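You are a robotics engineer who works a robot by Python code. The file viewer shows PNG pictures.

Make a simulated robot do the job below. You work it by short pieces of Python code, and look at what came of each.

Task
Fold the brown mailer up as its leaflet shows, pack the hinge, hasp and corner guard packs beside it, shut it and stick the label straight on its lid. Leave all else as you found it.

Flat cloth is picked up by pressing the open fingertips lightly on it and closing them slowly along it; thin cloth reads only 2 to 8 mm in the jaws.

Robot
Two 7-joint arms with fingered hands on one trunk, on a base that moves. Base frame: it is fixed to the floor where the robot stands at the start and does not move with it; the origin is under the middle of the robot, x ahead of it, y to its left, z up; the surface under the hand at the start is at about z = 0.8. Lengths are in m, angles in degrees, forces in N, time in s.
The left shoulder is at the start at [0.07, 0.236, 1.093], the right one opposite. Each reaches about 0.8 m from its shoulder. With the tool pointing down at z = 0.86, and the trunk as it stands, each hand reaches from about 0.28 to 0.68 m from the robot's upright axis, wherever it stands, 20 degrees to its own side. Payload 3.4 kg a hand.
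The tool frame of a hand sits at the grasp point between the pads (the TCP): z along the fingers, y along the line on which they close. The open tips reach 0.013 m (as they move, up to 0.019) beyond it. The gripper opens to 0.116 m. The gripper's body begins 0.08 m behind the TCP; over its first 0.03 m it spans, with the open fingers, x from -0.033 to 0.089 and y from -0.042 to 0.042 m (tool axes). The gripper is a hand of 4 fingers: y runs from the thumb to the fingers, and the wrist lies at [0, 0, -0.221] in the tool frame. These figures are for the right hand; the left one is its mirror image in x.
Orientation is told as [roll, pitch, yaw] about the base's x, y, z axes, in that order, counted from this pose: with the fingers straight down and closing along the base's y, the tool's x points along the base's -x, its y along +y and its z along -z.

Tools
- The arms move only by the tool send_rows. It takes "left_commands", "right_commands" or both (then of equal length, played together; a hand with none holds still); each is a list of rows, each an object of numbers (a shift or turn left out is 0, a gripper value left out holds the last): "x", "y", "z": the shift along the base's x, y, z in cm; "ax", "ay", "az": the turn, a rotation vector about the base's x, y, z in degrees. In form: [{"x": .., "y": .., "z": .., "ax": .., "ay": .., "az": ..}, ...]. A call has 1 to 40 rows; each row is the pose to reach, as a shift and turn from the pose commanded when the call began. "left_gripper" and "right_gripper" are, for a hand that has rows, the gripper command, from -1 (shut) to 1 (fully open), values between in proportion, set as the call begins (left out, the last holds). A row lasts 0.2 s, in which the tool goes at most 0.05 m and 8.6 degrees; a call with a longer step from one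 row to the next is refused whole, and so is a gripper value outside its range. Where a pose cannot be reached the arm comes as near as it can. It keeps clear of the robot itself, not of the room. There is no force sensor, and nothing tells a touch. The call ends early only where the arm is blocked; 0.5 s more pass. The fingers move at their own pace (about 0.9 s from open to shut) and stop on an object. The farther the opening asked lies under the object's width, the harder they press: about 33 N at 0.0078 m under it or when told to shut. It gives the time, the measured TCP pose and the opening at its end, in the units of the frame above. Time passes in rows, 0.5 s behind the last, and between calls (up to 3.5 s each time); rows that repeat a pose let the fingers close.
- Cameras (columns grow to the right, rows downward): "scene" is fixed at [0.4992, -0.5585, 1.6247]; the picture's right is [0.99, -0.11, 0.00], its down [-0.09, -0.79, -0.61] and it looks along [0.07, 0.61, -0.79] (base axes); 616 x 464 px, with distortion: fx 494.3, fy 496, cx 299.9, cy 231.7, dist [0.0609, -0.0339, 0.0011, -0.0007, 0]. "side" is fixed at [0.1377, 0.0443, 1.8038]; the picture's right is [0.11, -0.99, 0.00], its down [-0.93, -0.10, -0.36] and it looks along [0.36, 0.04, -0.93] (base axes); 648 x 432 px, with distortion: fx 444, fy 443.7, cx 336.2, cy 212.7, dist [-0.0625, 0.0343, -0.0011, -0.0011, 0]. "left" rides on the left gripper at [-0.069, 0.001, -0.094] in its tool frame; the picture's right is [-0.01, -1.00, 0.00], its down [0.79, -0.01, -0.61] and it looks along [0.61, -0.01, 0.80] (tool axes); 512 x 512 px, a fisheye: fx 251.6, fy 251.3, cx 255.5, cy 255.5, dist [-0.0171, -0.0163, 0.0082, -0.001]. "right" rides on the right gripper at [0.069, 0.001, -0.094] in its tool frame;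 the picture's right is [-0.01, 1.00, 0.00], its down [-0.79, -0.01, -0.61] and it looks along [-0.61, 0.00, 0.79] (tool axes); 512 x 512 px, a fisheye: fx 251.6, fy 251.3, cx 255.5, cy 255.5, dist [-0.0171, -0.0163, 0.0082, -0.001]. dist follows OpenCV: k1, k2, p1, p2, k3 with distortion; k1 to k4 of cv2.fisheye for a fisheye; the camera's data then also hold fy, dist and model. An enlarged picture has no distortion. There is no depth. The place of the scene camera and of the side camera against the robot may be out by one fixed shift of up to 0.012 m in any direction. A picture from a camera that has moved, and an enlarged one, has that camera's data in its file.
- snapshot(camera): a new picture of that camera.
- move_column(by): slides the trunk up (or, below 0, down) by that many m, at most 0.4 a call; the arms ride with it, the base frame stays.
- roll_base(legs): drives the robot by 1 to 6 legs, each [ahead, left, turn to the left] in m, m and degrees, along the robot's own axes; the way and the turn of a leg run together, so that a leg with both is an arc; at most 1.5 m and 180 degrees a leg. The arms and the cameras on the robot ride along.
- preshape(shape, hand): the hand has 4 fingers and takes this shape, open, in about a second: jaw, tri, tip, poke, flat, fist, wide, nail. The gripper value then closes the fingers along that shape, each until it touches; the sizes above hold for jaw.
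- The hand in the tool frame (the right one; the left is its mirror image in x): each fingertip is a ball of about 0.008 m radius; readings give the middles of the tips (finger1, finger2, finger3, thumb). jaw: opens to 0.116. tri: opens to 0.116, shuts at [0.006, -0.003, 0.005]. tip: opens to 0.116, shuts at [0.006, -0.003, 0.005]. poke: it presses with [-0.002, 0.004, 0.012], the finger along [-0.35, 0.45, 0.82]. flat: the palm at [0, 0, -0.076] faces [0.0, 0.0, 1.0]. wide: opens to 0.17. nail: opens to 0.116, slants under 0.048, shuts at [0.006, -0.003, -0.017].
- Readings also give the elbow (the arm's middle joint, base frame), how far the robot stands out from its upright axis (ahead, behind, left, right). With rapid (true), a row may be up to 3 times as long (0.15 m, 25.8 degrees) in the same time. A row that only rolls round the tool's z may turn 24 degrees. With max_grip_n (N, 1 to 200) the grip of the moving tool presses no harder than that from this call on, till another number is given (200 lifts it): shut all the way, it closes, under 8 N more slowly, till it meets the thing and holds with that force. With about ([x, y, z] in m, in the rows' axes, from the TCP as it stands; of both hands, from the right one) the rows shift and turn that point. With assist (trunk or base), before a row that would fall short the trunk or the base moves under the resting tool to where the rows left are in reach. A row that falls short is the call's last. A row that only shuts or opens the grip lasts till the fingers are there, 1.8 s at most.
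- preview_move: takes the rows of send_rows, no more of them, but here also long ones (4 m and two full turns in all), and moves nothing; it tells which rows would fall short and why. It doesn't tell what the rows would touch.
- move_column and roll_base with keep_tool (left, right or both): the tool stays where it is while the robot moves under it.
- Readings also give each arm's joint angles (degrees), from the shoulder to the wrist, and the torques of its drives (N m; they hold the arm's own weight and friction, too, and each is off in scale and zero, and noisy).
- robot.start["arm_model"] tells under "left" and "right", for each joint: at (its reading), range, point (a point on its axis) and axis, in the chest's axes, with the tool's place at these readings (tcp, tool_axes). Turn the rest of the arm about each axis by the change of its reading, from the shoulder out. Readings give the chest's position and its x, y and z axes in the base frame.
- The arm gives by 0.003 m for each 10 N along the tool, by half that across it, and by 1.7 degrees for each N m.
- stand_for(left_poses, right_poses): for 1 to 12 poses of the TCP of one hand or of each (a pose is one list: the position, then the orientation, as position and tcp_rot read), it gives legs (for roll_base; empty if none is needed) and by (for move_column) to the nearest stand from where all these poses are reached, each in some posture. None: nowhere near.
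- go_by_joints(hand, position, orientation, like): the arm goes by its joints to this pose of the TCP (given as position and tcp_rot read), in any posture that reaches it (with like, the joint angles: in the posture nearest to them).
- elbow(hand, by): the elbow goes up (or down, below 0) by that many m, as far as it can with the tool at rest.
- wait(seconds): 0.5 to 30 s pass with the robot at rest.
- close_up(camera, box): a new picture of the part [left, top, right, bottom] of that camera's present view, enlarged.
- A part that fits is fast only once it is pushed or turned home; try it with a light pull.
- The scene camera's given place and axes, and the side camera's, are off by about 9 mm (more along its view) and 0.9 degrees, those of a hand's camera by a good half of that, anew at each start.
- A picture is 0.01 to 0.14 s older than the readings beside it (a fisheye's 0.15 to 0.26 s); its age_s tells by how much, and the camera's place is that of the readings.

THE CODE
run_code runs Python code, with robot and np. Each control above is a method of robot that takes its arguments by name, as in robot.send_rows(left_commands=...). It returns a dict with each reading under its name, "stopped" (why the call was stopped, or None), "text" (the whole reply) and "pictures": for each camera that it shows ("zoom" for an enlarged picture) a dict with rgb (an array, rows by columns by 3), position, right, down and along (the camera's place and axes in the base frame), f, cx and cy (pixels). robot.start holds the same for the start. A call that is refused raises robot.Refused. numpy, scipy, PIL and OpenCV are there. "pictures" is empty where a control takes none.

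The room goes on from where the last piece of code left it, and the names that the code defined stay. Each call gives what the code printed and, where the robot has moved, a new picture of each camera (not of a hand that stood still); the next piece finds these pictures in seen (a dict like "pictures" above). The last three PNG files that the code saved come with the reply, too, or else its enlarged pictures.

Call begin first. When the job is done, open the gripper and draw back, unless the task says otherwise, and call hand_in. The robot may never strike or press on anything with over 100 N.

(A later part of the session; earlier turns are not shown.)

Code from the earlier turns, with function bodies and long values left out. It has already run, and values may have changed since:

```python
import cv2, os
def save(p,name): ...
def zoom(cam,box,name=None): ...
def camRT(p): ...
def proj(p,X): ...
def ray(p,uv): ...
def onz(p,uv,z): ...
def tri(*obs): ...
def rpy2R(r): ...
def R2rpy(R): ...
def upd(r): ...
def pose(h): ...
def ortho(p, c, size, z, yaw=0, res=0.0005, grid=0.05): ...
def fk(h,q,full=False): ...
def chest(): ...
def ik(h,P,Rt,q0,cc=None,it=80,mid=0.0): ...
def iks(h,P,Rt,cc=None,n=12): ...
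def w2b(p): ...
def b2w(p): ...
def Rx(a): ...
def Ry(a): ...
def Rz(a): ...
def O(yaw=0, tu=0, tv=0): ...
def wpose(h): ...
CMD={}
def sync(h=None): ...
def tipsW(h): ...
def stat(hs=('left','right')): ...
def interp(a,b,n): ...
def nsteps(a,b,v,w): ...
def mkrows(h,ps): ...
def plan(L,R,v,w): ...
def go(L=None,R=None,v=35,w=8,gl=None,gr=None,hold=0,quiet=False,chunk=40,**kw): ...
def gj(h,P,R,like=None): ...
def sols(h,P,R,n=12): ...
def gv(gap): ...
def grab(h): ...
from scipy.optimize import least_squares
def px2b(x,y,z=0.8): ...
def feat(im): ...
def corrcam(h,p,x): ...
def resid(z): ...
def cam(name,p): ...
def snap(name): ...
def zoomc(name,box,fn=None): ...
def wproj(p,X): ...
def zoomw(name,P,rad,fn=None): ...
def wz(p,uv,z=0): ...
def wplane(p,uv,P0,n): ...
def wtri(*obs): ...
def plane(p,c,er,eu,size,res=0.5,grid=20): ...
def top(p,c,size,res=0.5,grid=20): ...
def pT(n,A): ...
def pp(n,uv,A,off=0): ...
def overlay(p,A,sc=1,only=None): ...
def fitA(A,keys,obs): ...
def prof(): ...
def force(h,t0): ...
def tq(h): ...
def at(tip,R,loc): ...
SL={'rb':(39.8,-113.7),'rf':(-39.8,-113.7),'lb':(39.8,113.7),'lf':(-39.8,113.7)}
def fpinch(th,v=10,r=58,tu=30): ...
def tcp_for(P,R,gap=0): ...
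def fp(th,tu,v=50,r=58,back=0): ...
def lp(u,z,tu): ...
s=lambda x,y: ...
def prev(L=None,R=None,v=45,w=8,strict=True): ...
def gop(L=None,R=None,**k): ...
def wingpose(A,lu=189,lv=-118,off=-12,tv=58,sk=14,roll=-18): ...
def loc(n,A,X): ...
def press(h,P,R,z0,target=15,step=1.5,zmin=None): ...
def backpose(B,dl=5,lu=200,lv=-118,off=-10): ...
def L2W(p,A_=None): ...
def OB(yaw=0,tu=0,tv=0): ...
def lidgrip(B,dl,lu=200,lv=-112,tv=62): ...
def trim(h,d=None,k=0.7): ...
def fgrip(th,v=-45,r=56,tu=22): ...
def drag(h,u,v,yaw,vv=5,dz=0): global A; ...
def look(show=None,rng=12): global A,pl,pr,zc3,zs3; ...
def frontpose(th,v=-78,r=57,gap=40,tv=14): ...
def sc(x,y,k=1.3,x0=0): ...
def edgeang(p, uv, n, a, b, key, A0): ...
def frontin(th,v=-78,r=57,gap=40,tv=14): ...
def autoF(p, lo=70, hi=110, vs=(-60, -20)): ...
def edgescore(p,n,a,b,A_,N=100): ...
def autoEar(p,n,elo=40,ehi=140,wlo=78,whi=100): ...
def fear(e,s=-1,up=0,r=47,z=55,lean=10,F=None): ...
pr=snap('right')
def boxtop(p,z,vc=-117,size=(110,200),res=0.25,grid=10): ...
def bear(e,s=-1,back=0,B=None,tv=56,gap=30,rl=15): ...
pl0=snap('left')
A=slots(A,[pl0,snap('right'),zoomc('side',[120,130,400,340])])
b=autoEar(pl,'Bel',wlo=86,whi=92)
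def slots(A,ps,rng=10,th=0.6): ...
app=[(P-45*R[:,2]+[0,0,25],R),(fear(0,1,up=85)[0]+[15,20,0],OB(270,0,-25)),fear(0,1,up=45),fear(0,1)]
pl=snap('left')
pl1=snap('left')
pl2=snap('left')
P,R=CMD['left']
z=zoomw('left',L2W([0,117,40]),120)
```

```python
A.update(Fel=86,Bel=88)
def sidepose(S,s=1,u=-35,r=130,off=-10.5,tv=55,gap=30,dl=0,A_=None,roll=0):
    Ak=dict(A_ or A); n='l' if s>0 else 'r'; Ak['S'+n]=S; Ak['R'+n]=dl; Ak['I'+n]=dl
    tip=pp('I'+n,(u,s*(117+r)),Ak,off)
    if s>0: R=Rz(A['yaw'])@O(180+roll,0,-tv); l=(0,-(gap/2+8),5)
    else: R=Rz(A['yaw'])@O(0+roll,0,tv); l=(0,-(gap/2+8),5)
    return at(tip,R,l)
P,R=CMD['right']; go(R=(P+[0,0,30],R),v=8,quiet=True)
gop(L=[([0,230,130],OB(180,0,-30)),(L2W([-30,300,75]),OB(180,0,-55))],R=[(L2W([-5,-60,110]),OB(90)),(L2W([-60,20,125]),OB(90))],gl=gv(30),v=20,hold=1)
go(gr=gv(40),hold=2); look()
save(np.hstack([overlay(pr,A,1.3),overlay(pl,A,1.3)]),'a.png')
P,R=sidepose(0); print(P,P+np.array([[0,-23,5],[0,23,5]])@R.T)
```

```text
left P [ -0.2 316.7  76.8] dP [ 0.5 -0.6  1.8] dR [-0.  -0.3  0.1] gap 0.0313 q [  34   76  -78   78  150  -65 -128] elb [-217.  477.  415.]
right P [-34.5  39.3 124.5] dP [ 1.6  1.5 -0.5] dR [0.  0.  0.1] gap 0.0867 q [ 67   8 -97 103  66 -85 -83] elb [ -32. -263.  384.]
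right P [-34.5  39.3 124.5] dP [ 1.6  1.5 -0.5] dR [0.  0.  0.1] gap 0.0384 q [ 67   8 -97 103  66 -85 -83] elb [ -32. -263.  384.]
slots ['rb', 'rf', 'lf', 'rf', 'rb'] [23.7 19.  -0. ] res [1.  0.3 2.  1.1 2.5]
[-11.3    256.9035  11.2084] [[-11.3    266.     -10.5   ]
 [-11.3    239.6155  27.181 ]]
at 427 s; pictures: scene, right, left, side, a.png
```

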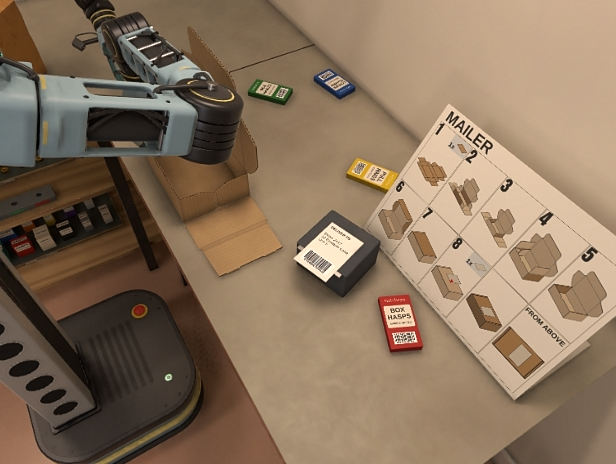

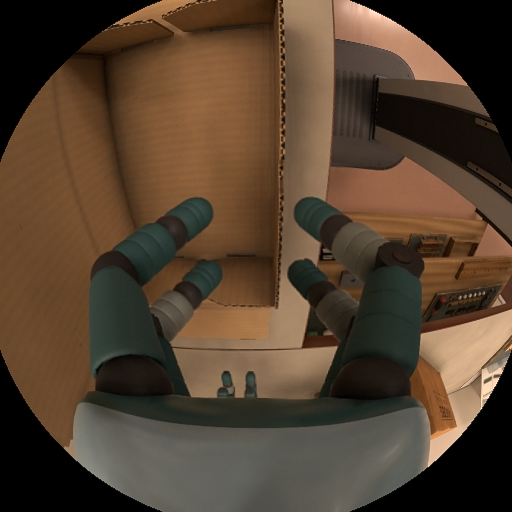

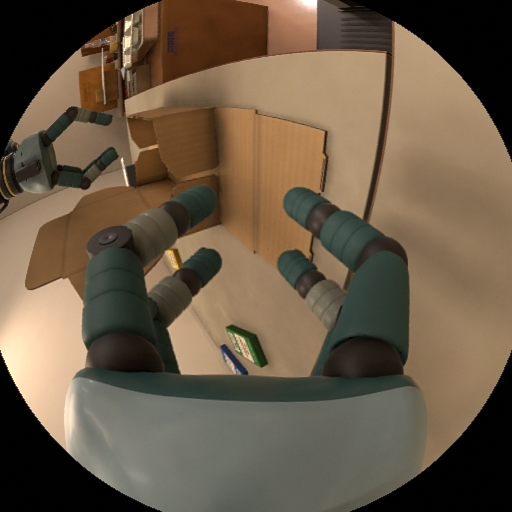

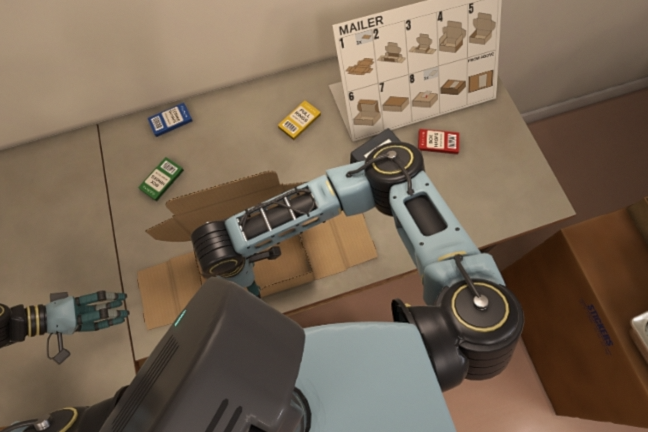

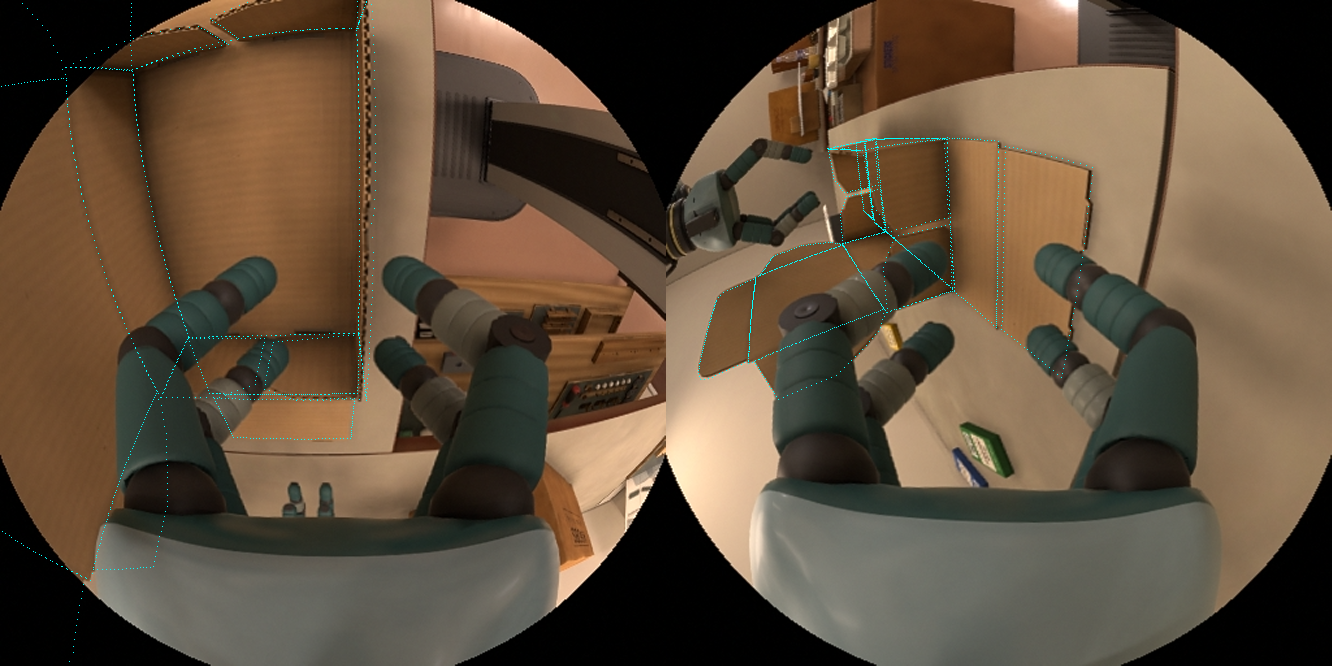

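```python
def tipA(a,A_=None):
    A_=A_ or A; B=dict(A_,pitch=-a,z=0); d=pp('base',(76,0),A_)-pp('base',(76,0),B); B.update(u=B['u']+d[0],v=B['v']+d[1],z=d[2]); return B
def wallgrip(a,h='right',v=40,r=53):
    P=pp('F',(-76-r,v),dict(tipA(a),F=90),off=-0.5); return at(P,OB(90,-0.45*a,0),(0,0,5))
g=wallgrip(0); prev(R=[(g[0]+[0,0,45],g[1]),g]+[wallgrip(a) for a in (6,12,19)])
go(R=[(g[0]+[0,0,45],g[1]),g],v=12,hold=1); go(gr=-1,hold=4,max_grip_n=25)
go(R=[wallgrip(a) for a in (4,8,12,16,19)],v=8,hold=1)
pl=snap('left'); save(overlay(pl,tipA(19),1.3),'a.png')
```

```text
right P [-51.3  59.8  56.7] dP [ 1.5  0.8 -1.3] dR [-0.4  0.1 -0.2] gap 0.0382 q [  61    2 -103   93   60  -79  -84] elb [ -43. -237.  354.]
right P [-51.3  59.7  56.5] dP [ 1.5  0.7 -1.5] dR [-0.4  0.1 -0.2] gap 0.0001 q [  61    2 -103   93   60  -79  -84] elb [ -43. -237.  354.]
right P [-24.7  59.6 105. ] dP [1.8 0.6 0.3] dR [0.1 0.  0. ] gap 0.0001 q [ 65   3 -95  88  74 -83 -93] elb [ -34. -244.  372.]
at 434 s; pictures: scene, right, side, a.png
```

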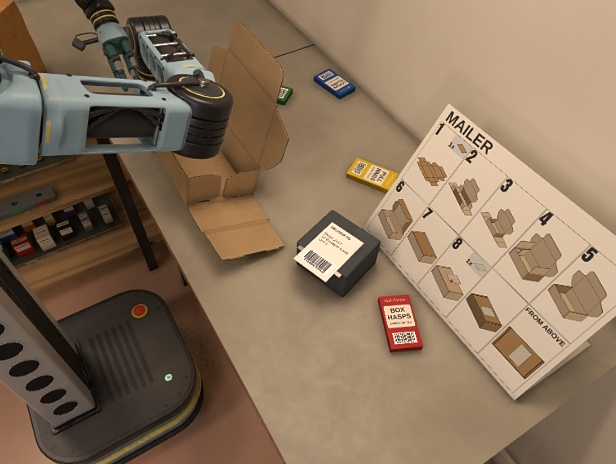

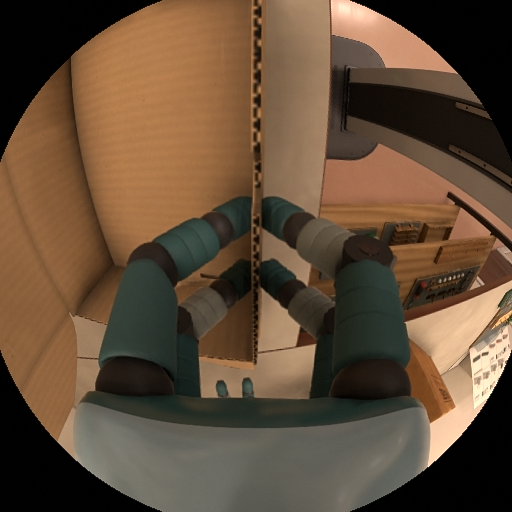

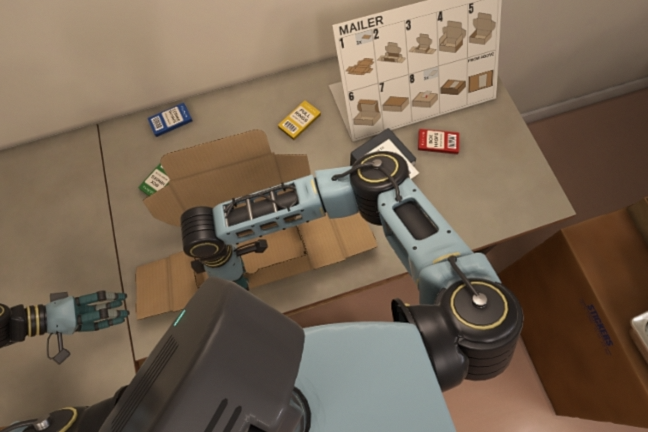

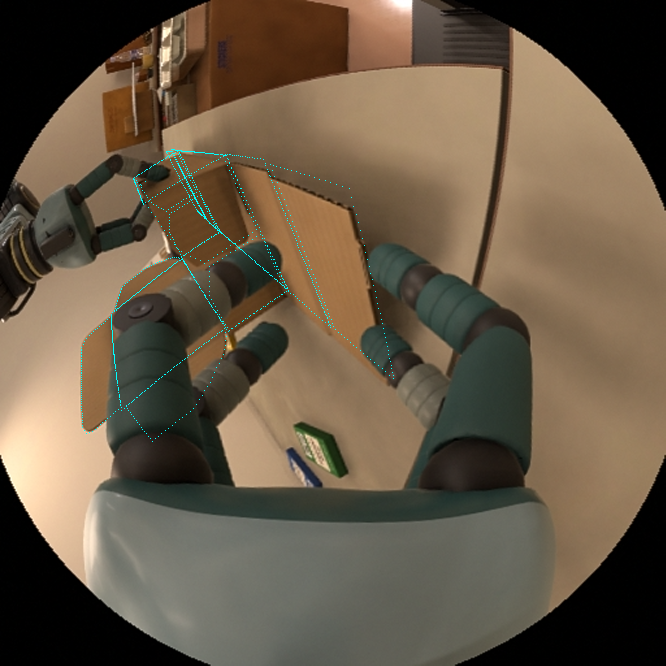

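```python
psd=snap('side')
print(wtri((pl,sc(352,208)),(psd,(139,319))), pp('Il',(-71,273),tipA(19)).round(1))
print(wtri((pl,sc(388,384)),(psd,(135.5,267))), pp('Il',(71,273),tipA(19)).round(1))
z=zoomc('side',[100,230,220,340],'a.png')
```

```text
(array([-27.9, 288. ,  42.9]), [1.1, 1.1]) [-39.3 292.   47.9]
(array([104.8, 289.5,   3. ]), [1.6, 1.6]) [ 95.  292.    1.6]
at 434 s; pictures: a.png
```

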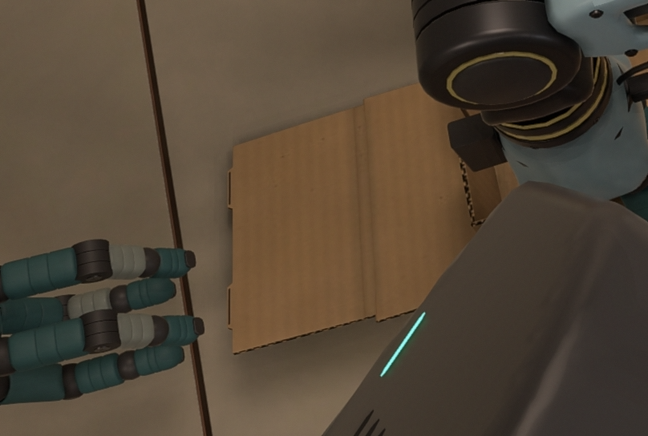

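```python
Rs=O(192,0,-55); l=(0,-28,5)
gop(L=[at([0,312,40],Rs,l),at([0,310,15],Rs,l)],gl=gv(40),v=10,hold=1); print(tipsW('left').round(1))
go(L=at([0,262,15],Rs,l),v=8,hold=1); print(tipsW('left').round(1)); pl0=snap('left')
go(R=[wallgrip(a) for a in (15,10,5,0)],L=[at([-1-k,262,17+3*k],O(189-3*k,0,-55),l) for k in range(4)],v=8,hold=2)
look(); save(np.hstack([pl0['rgb'],overlay(pl,dict(A,Sl=15),1)]),'a.png')
```

```text
left P [  7.1 298.3  39.4] dP [ 1.3 -0.  -0.9] dR [-0.   0.3 -0.1] gap 0.0406 q [  37   70  -84   72  152  -62 -118] elb [-198.  463.  394.]
[[ -5.1 277.   62.5]
 [ 31.2 280.4  55.6]
 [ 19.3 312.2  10.2]
 [-17.3 307.9  18.8]]
left P [  8.4 251.4  40.4] dP [2.5 1.  0.1] dR [-0.   0.3 -0.1] gap 0.0406 q [  37   69  -84   81  149  -54 -113] elb [-200.  466.  387.]
[[ -3.8 230.   63.5]
 [ 32.5 233.4  56.6]
 [ 20.6 265.3  11.2]
 [-16.  261.   19.8]]
left P [ -4.4 248.7  51.6] dP [-0.4 -1.3 -0.2] dR [ 0.1  0.2 -0. ] gap 0.0412 q [  34   73  -81   86  148  -53 -124] elb [-211.  471.  402.]
right P [-51.8  60.8  57.8] dP [ 1.   1.8 -0.2] dR [-0.1  0.1 -0.1] gap 0.0001 q [  62    2 -103   94   60  -79  -83] elb [ -42. -237.  351.]
slots ['lf', 'rf', 'rb'] [24.4 16.3 -2.8] res [10.1  0.4  0.6]
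at 440 s; pictures: scene, right, left, side, a.png
```

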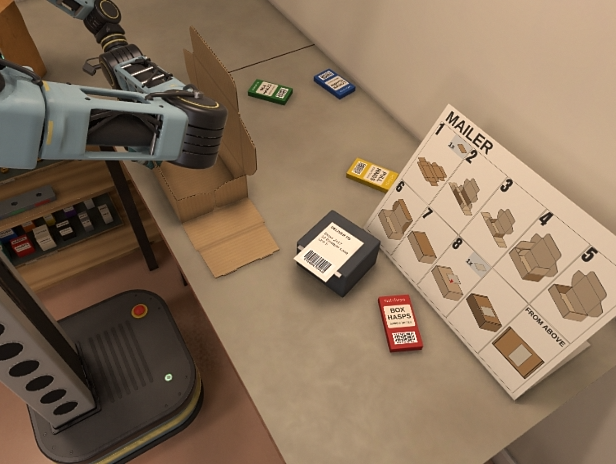

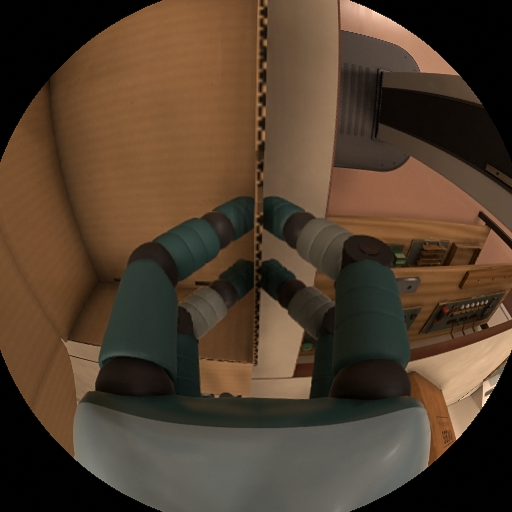

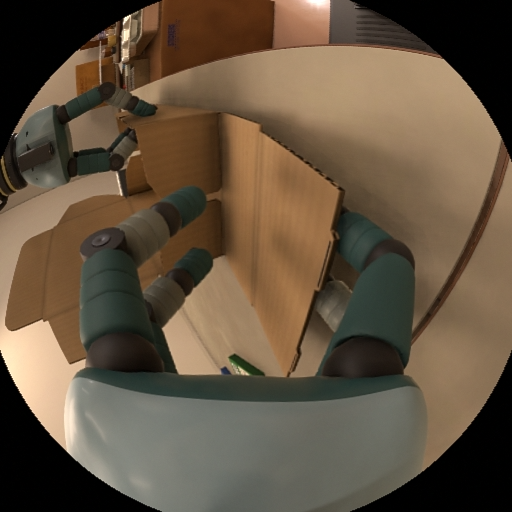

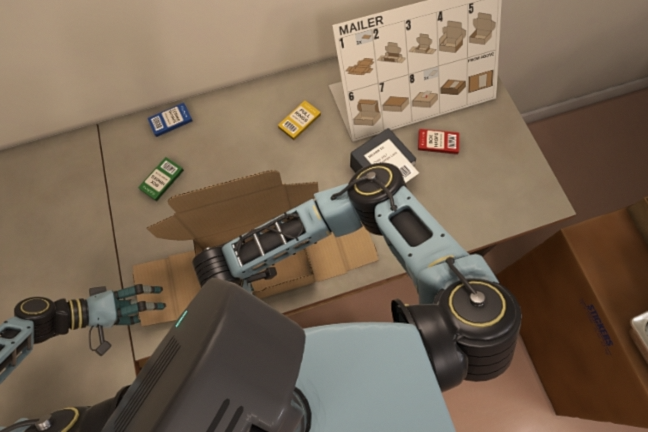

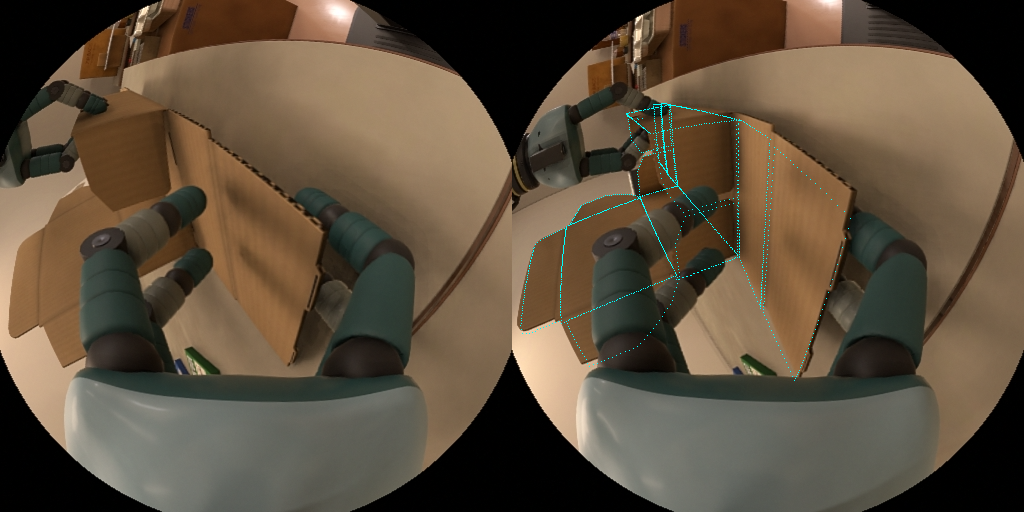

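```python
A.update(u=23.5,v=18,yaw=-1)
go(gr=gv(36),hold=3,max_grip_n=200,quiet=True); P,R=CMD['right']
gop(R=[(P+[0,0,50],R),(L2W([-2,-25,108]),OB(90))],v=18,quiet=True); go(gr=gv(86),hold=2,quiet=True); pr=snap('right'); save(overlay(pr,A,1.3),'a.png')
go(R=(L2W([-2,-25,35]),OB(90)),v=12,quiet=True)
t0r=press('right',L2W([-2,-25,0]),OB(90),18,target=20,step=2)
look(); save(np.hstack([overlay(pr,A,1.3),overlay(pl,dict(A,Sl=15),1.3)]),'b.png')
```

```text
press right cmd z 6 f [-1.  -0.8 20.9] tips z [10.5 10.6 10.7 11.4] gap 0.0871
slots ['lf', 'rf', 'lf', 'rf', 'lb', 'rb', 'rf'] [20.9 14.6 -1.4] res [12.8  0.8  0.9  1.6  0.3  0.9 13.8]
at 452 s; pictures: scene, right, side, a.png, b.png
```

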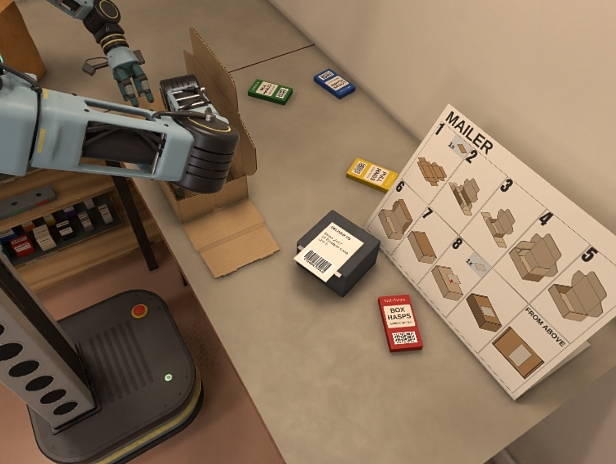

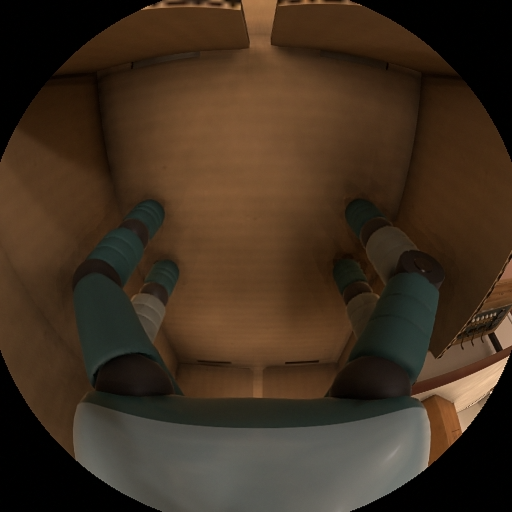

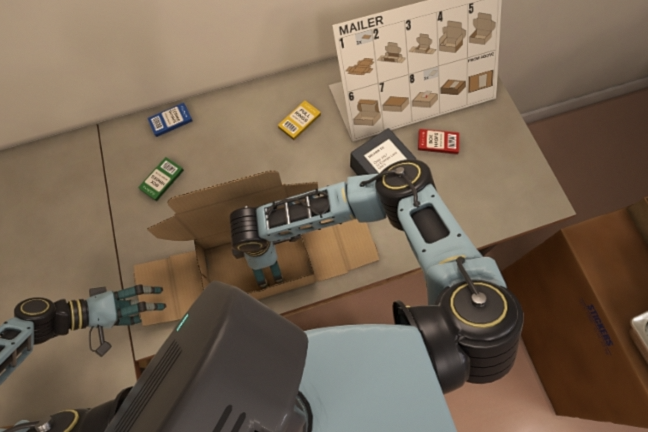

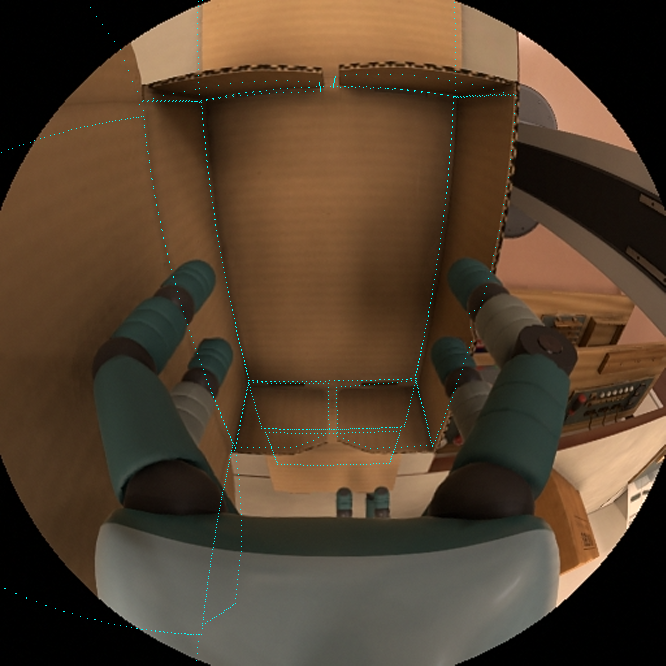

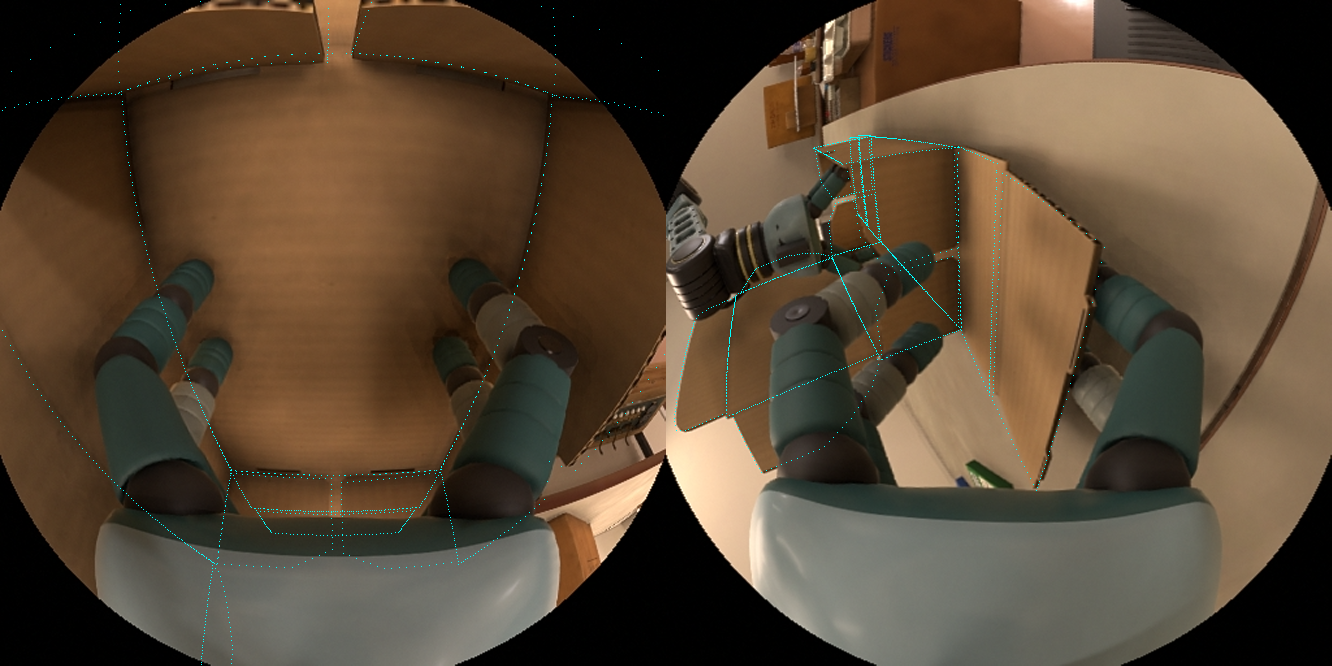

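```python
sp=lambda S,**k: sidepose(S,1,u=-15,gap=40,**k)
gop(L=[sp(S,dl=1) for S in (17,25,35,45,55,65)],v=10,hold=1)
look(); save(overlay(pl,dict(A,Sl=65),1.3),'a.png'); z=zoomw('side',L2W([30,150,80]),110,'b.png')
```

```text
left P [ 11.2 183.4 141. ] dP [1.2 0.4 0.8] dR [-0.1  0.1  0.1] gap 0.0386 q [  47   78  -84  106  139  -48 -103] elb [-210.  479.  436.]
slots ['lf', 'rf', 'lf', 'rf', 'lb', 'rb'] [20.3 15.2 -1.5] res [13.1  1.   0.4  0.9  0.   2. ]
at 456 s; pictures: scene, right, left, side, a.png, b.png
```

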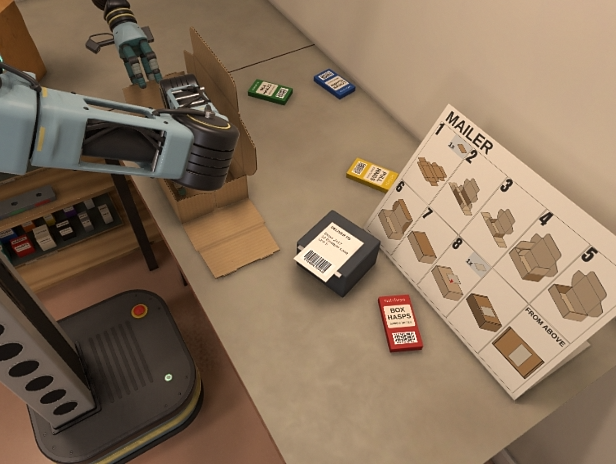

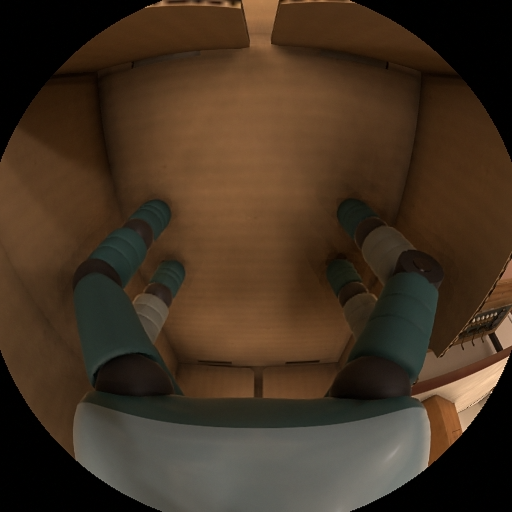

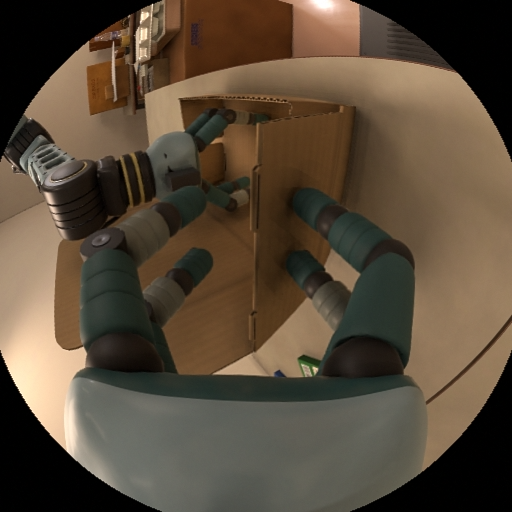

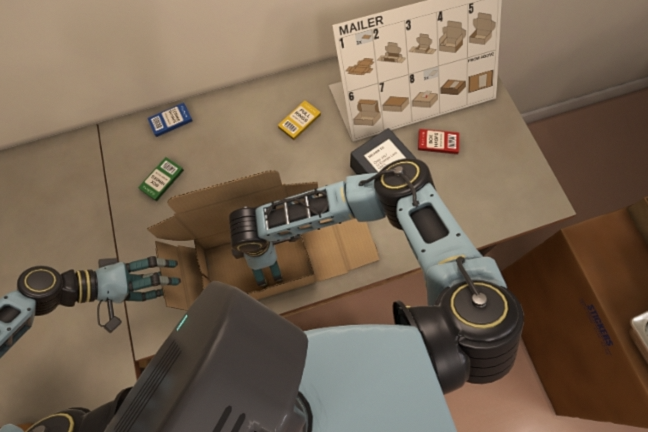

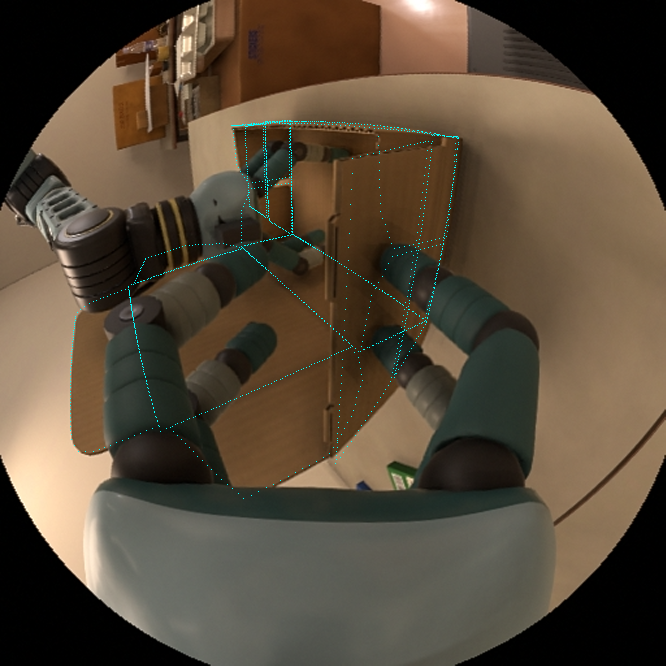

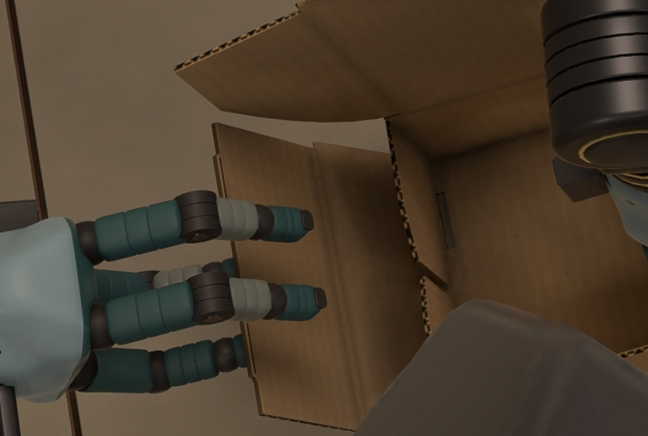

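```python
gop(L=[sp(72,dl=1),sp(80,dl=1),sp(86,dl=1),sp(89,dl=3),sp(89,dl=8)],v=6,hold=2)
look(); save(overlay(pl,dict(A,Sl=89,Rl=8,Il=8),1.3),'a.png'); z=zoomw('side',L2W([30,120,80]),110,'b.png'); save(pr,'c.png')
```

```text
left P [ 10.5 117.9 158.7] dP [ 2.5 -1.   1.8] dR [-0.1  0.1  0.2] gap 0.0395 q [ 49  73 -84 113 130 -41 -89] elb [-191.  475.  424.]
slots ['lf', 'rf', 'lb', 'lf', 'rf', 'rb'] [20.7 15.  -1.6] res [11.6  0.9  0.5  0.6  1.2  1.4]
at 460 s; pictures: scene, left, side, a.png, b.png, c.png
```

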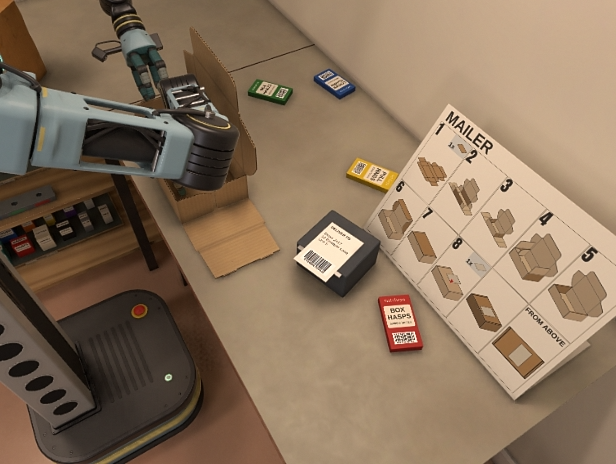

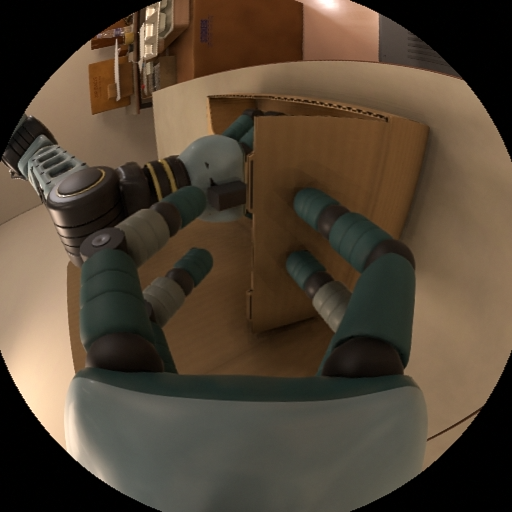

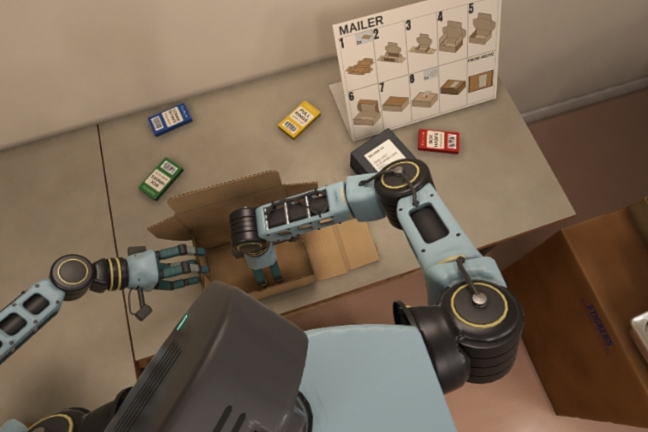

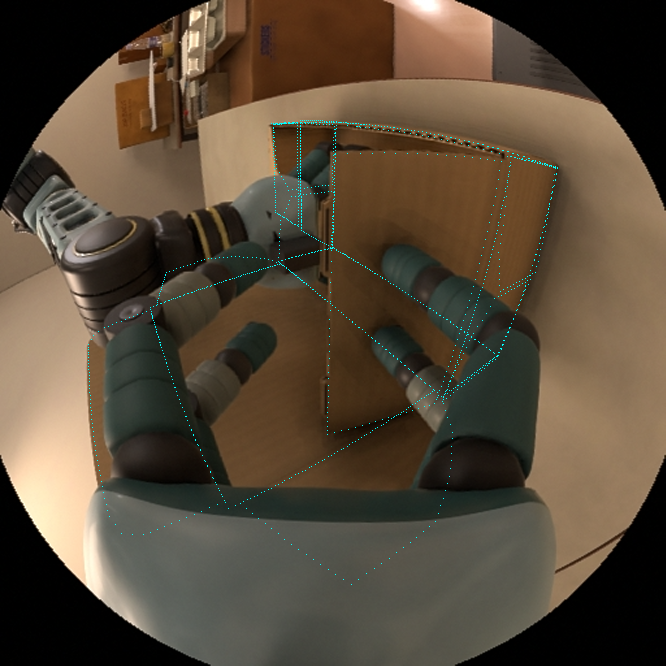

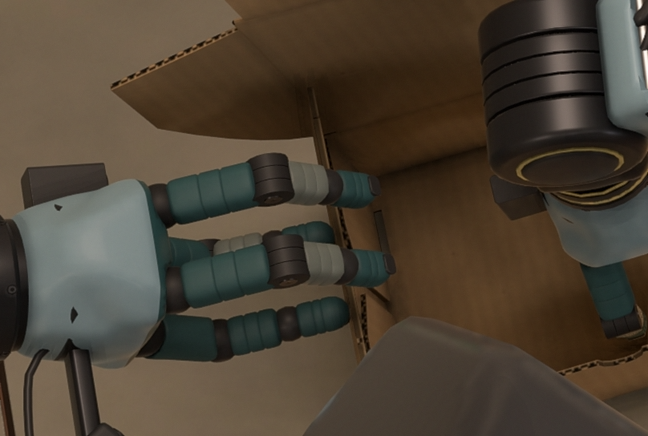

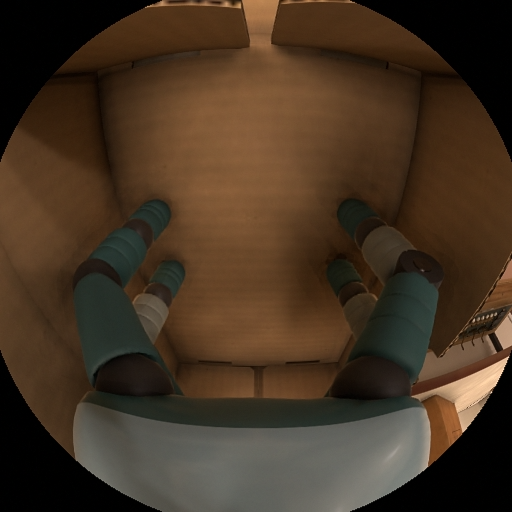

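```python
gop(L=[sp(85,dl=2),sp(76,dl=1),sp(66,dl=0),sp(56,dl=0)],v=8,hold=1,quiet=True)
P,R=CMD['left']; go(L=(P+[0,40,25],R),v=12,hold=1)
P,R=CMD['right']; go(R=(P+[0,0,22],R),v=8,quiet=True); go(R=(L2W([-2,-72,28]),OB(90)),gr=gv(92),v=12,quiet=True)
t0r=press('right',L2W([-2,-72,0]),OB(90),18,target=22,step=2)
look(); save(overlay(pl,dict(A,Sl=60,Rl=3,Il=3),1.3),'a.png')
```

```text
left P [ 12.1 241.7 153.9] dP [ 1.2 -0.1  1.2] dR [-0.1  0.   0.2] gap 0.0393 q [  43   83  -78  100  144  -57 -109] elb [-227.  489.  446.]
press right cmd z 6 f [-1.5 -3.8 23.4] tips z [ 9.9  9.4 10.5 10.1] gap 0.0925
slots ['lf', 'rf', 'lb'] [21.  15.3 -1.8] res [1.1 0.5 0.6]
at 471 s; pictures: scene, right, left, side, a.png
```

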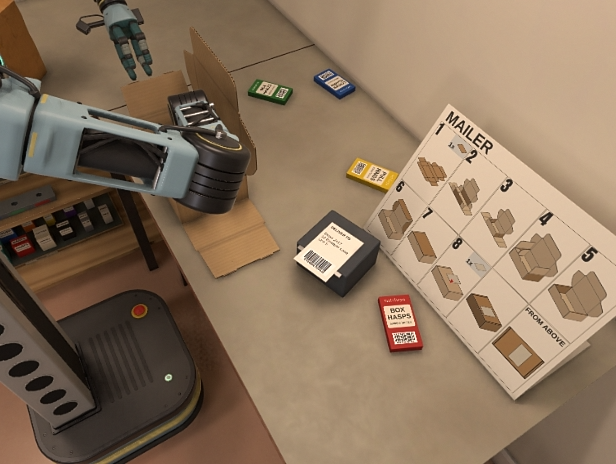

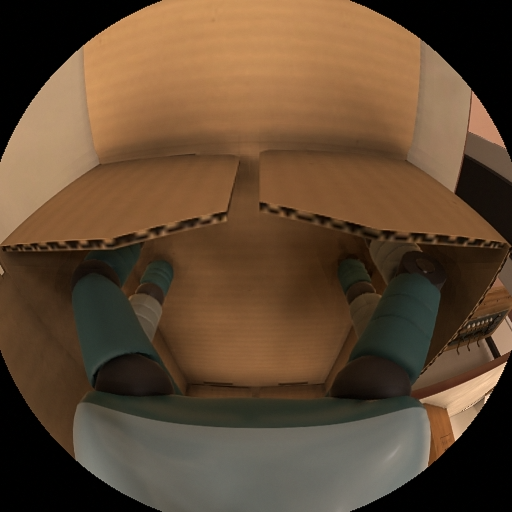

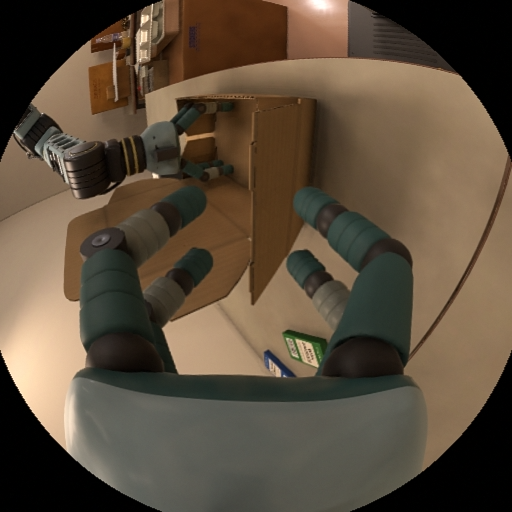

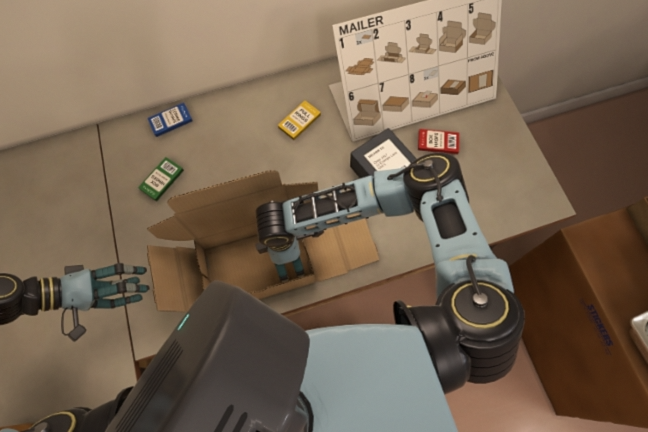

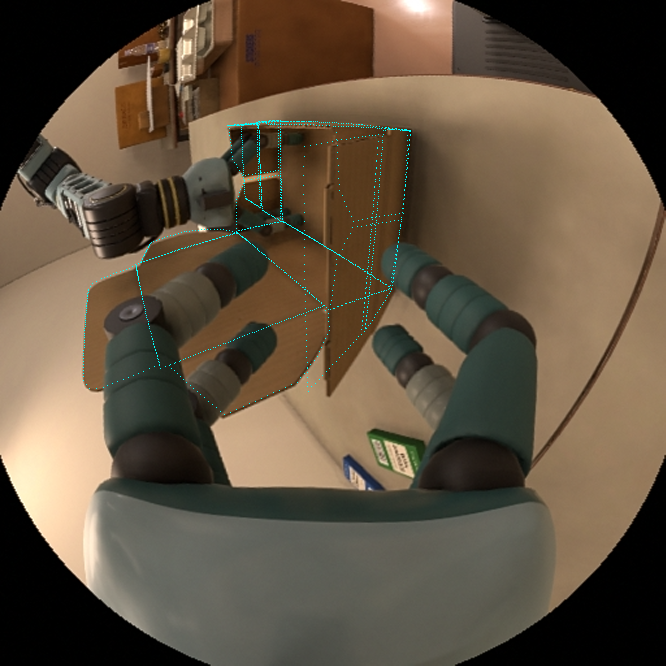

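```python
def two(T1,T2,s=1,u=0):
    # T1,T2: (v outward, z) of the upper/inner and the lower/outer tip pair
    T1=np.array(T1,float);T2=np.array(T2,float); d=T1-T2; tilt=np.degrees(np.arctan2(d[1],-d[0])); m=(T1+T2)/2
    R=OB(180,0,-tilt) if s>0 else OB(0,0,tilt)
    return at(L2W([u,s*m[0],m[1]]),R,(0,0,5)),np.linalg.norm(d)-16
def T1of(S,rho,r=52,off=10.5):
    a=np.radians; H=np.array([120,-1.3])+76.5*np.array([np.cos(a(S)),np.sin(a(S))]); b=S+rho/2
    H=H+7*np.array([np.cos(a(b)),np.sin(a(b))]); c=S+rho
    return H+r*np.array([np.cos(a(c)),np.sin(a(c))])+off*np.array([np.sin(a(c)),-np.cos(a(c))])
def rollpose(rho,s=1,S=90):
    T1=T1of(S,rho)
    T2=(np.interp(rho,[0,30,60,90,150,180],[170,148,133,131.5,130.5,130]),np.interp(rho,[0,30,60,90,120,150,180],[54,52,48,45,41,32,24]))
    return two(T1,T2,s)
def risepose(S,s=1,off=10.5):
    T1=T1of(S,3,off=off); return two(T1,T1+88*np.array([np.cos(np.radians(62)),-np.sin(np.radians(62))]),s)
for rho in range(0,181,30): print(rho,T1of(90,rho).round(1),round(rollpose(rho)[1],1))
p0=risepose(57,1,off=32)[0]; print(p0[0],tipsW('left').round())
app=[(CMD['left'][0]+[0,35,-10],p0[1]),(p0[0]+[0,22,30],p0[1]),p0]
prev(L=app+[risepose(S)[0] for S in (57,70,80,90)]+[rollpose(r)[0] for r in range(15,181,15)])
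go(L=app[:1],v=15,quiet=True); go(L=app[1:],gl=gv(72),v=12,hold=1); print(loc('Il',dict(A,Sl=57,Rl=2,Il=2),tipsW('left')))
```

```text
0 [130.5 134.2] 73.4
30 [101.3 132.2] 76.9
60 [ 76.7 116.4] 72.5
90 [63.1 90.6] 66.3
120 [63.7 61.8] 54.5
150 [78.1 37.2] 36.6
180 [102.5  23.2] 11.5
[ 28.6676 259.2862  61.3578] [[ -7. 222. 173.]
 [ 30. 221. 173.]
 [ 31. 253. 126.]
 [ -6. 254. 127.]]
left P [ 29.7 258.6  60.9] dP [ 1.1 -0.7 -0.5] dR [-0.2  0.   0. ] gap 0.0728 q [  33   64  -74   69  150  -68 -127] elb [-188.  453.  371.]
[[ -18.   252.   -35.7]
 [  19.8  252.   -35.1]
 [  20.4  204.3 -110.2]
 [ -18.1  203.6 -110.2]]
at 475 s; pictures: scene, left, side
```

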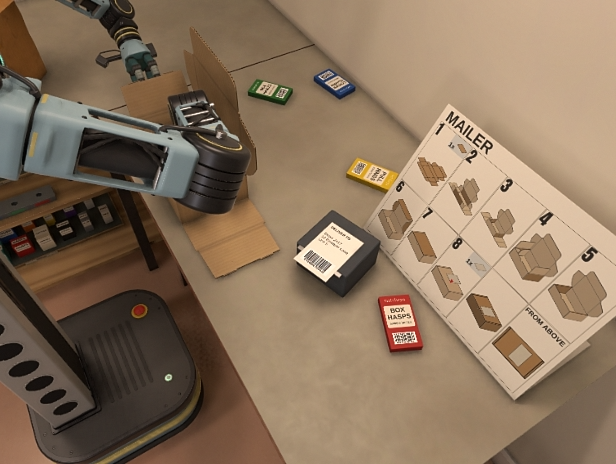

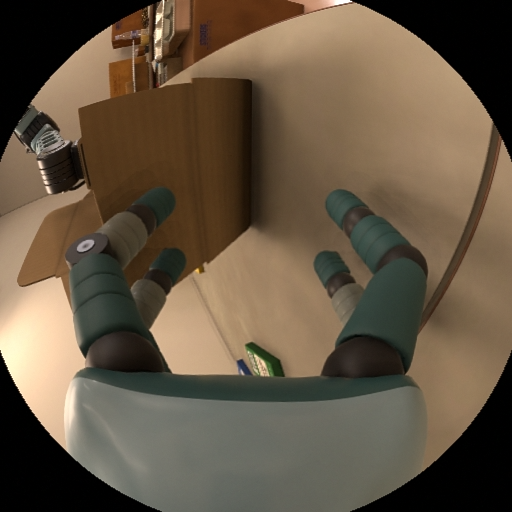

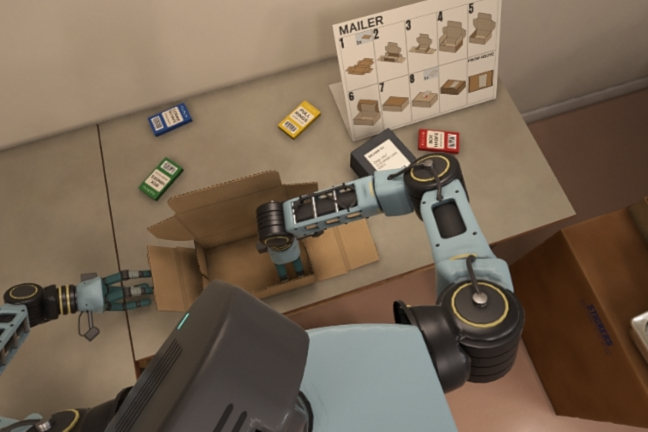

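```python
go(L=[risepose(S)[0] for S in (57,65,73,81,87)],v=8,hold=0,quiet=True)
def roll(rhos,s=1,**k):
    h='left' if s>0 else 'right'
    for rho in rhos:
        p,g=rollpose(rho,s); kw={('L' if s>0 else 'R'):p,('gl' if s>0 else 'gr'):gv(g)}
        go(**kw,v=6,w=4,quiet=True,**k)
    stat(h); print(loc('base',A,tipsW(h)))
roll([10,22,35,48,62,75])
look(); save(overlay(pl,dict(A,Sl=90,Rl=38,Il=38),1.3),'a.png'); z=zoomw('side',L2W([10,100,80]),110,'b.png')
```

```text
left P [ 24.6 120.5  79. ] dP [ 0.3  1.7 -0.1] dR [-0.3  0.   0. ] gap 0.0578 q [ 50  63 -88 105 108 -39 -74] elb [-162.  447.  395.]
[[-18.4  75.9 100.4]
 [ 19.1  76.2  99.8]
 [ 19.7 128.7  50.3]
 [-19.  130.9  50.9]]
slots ['lf', 'rb', 'rf', 'lf', 'rf', 'lb'] [21.8 15.6 -1.9] res [10.6  4.5 13.1  0.6  0.7 11.4]
at 485 s; pictures: scene, left, side, a.png, b.png
```

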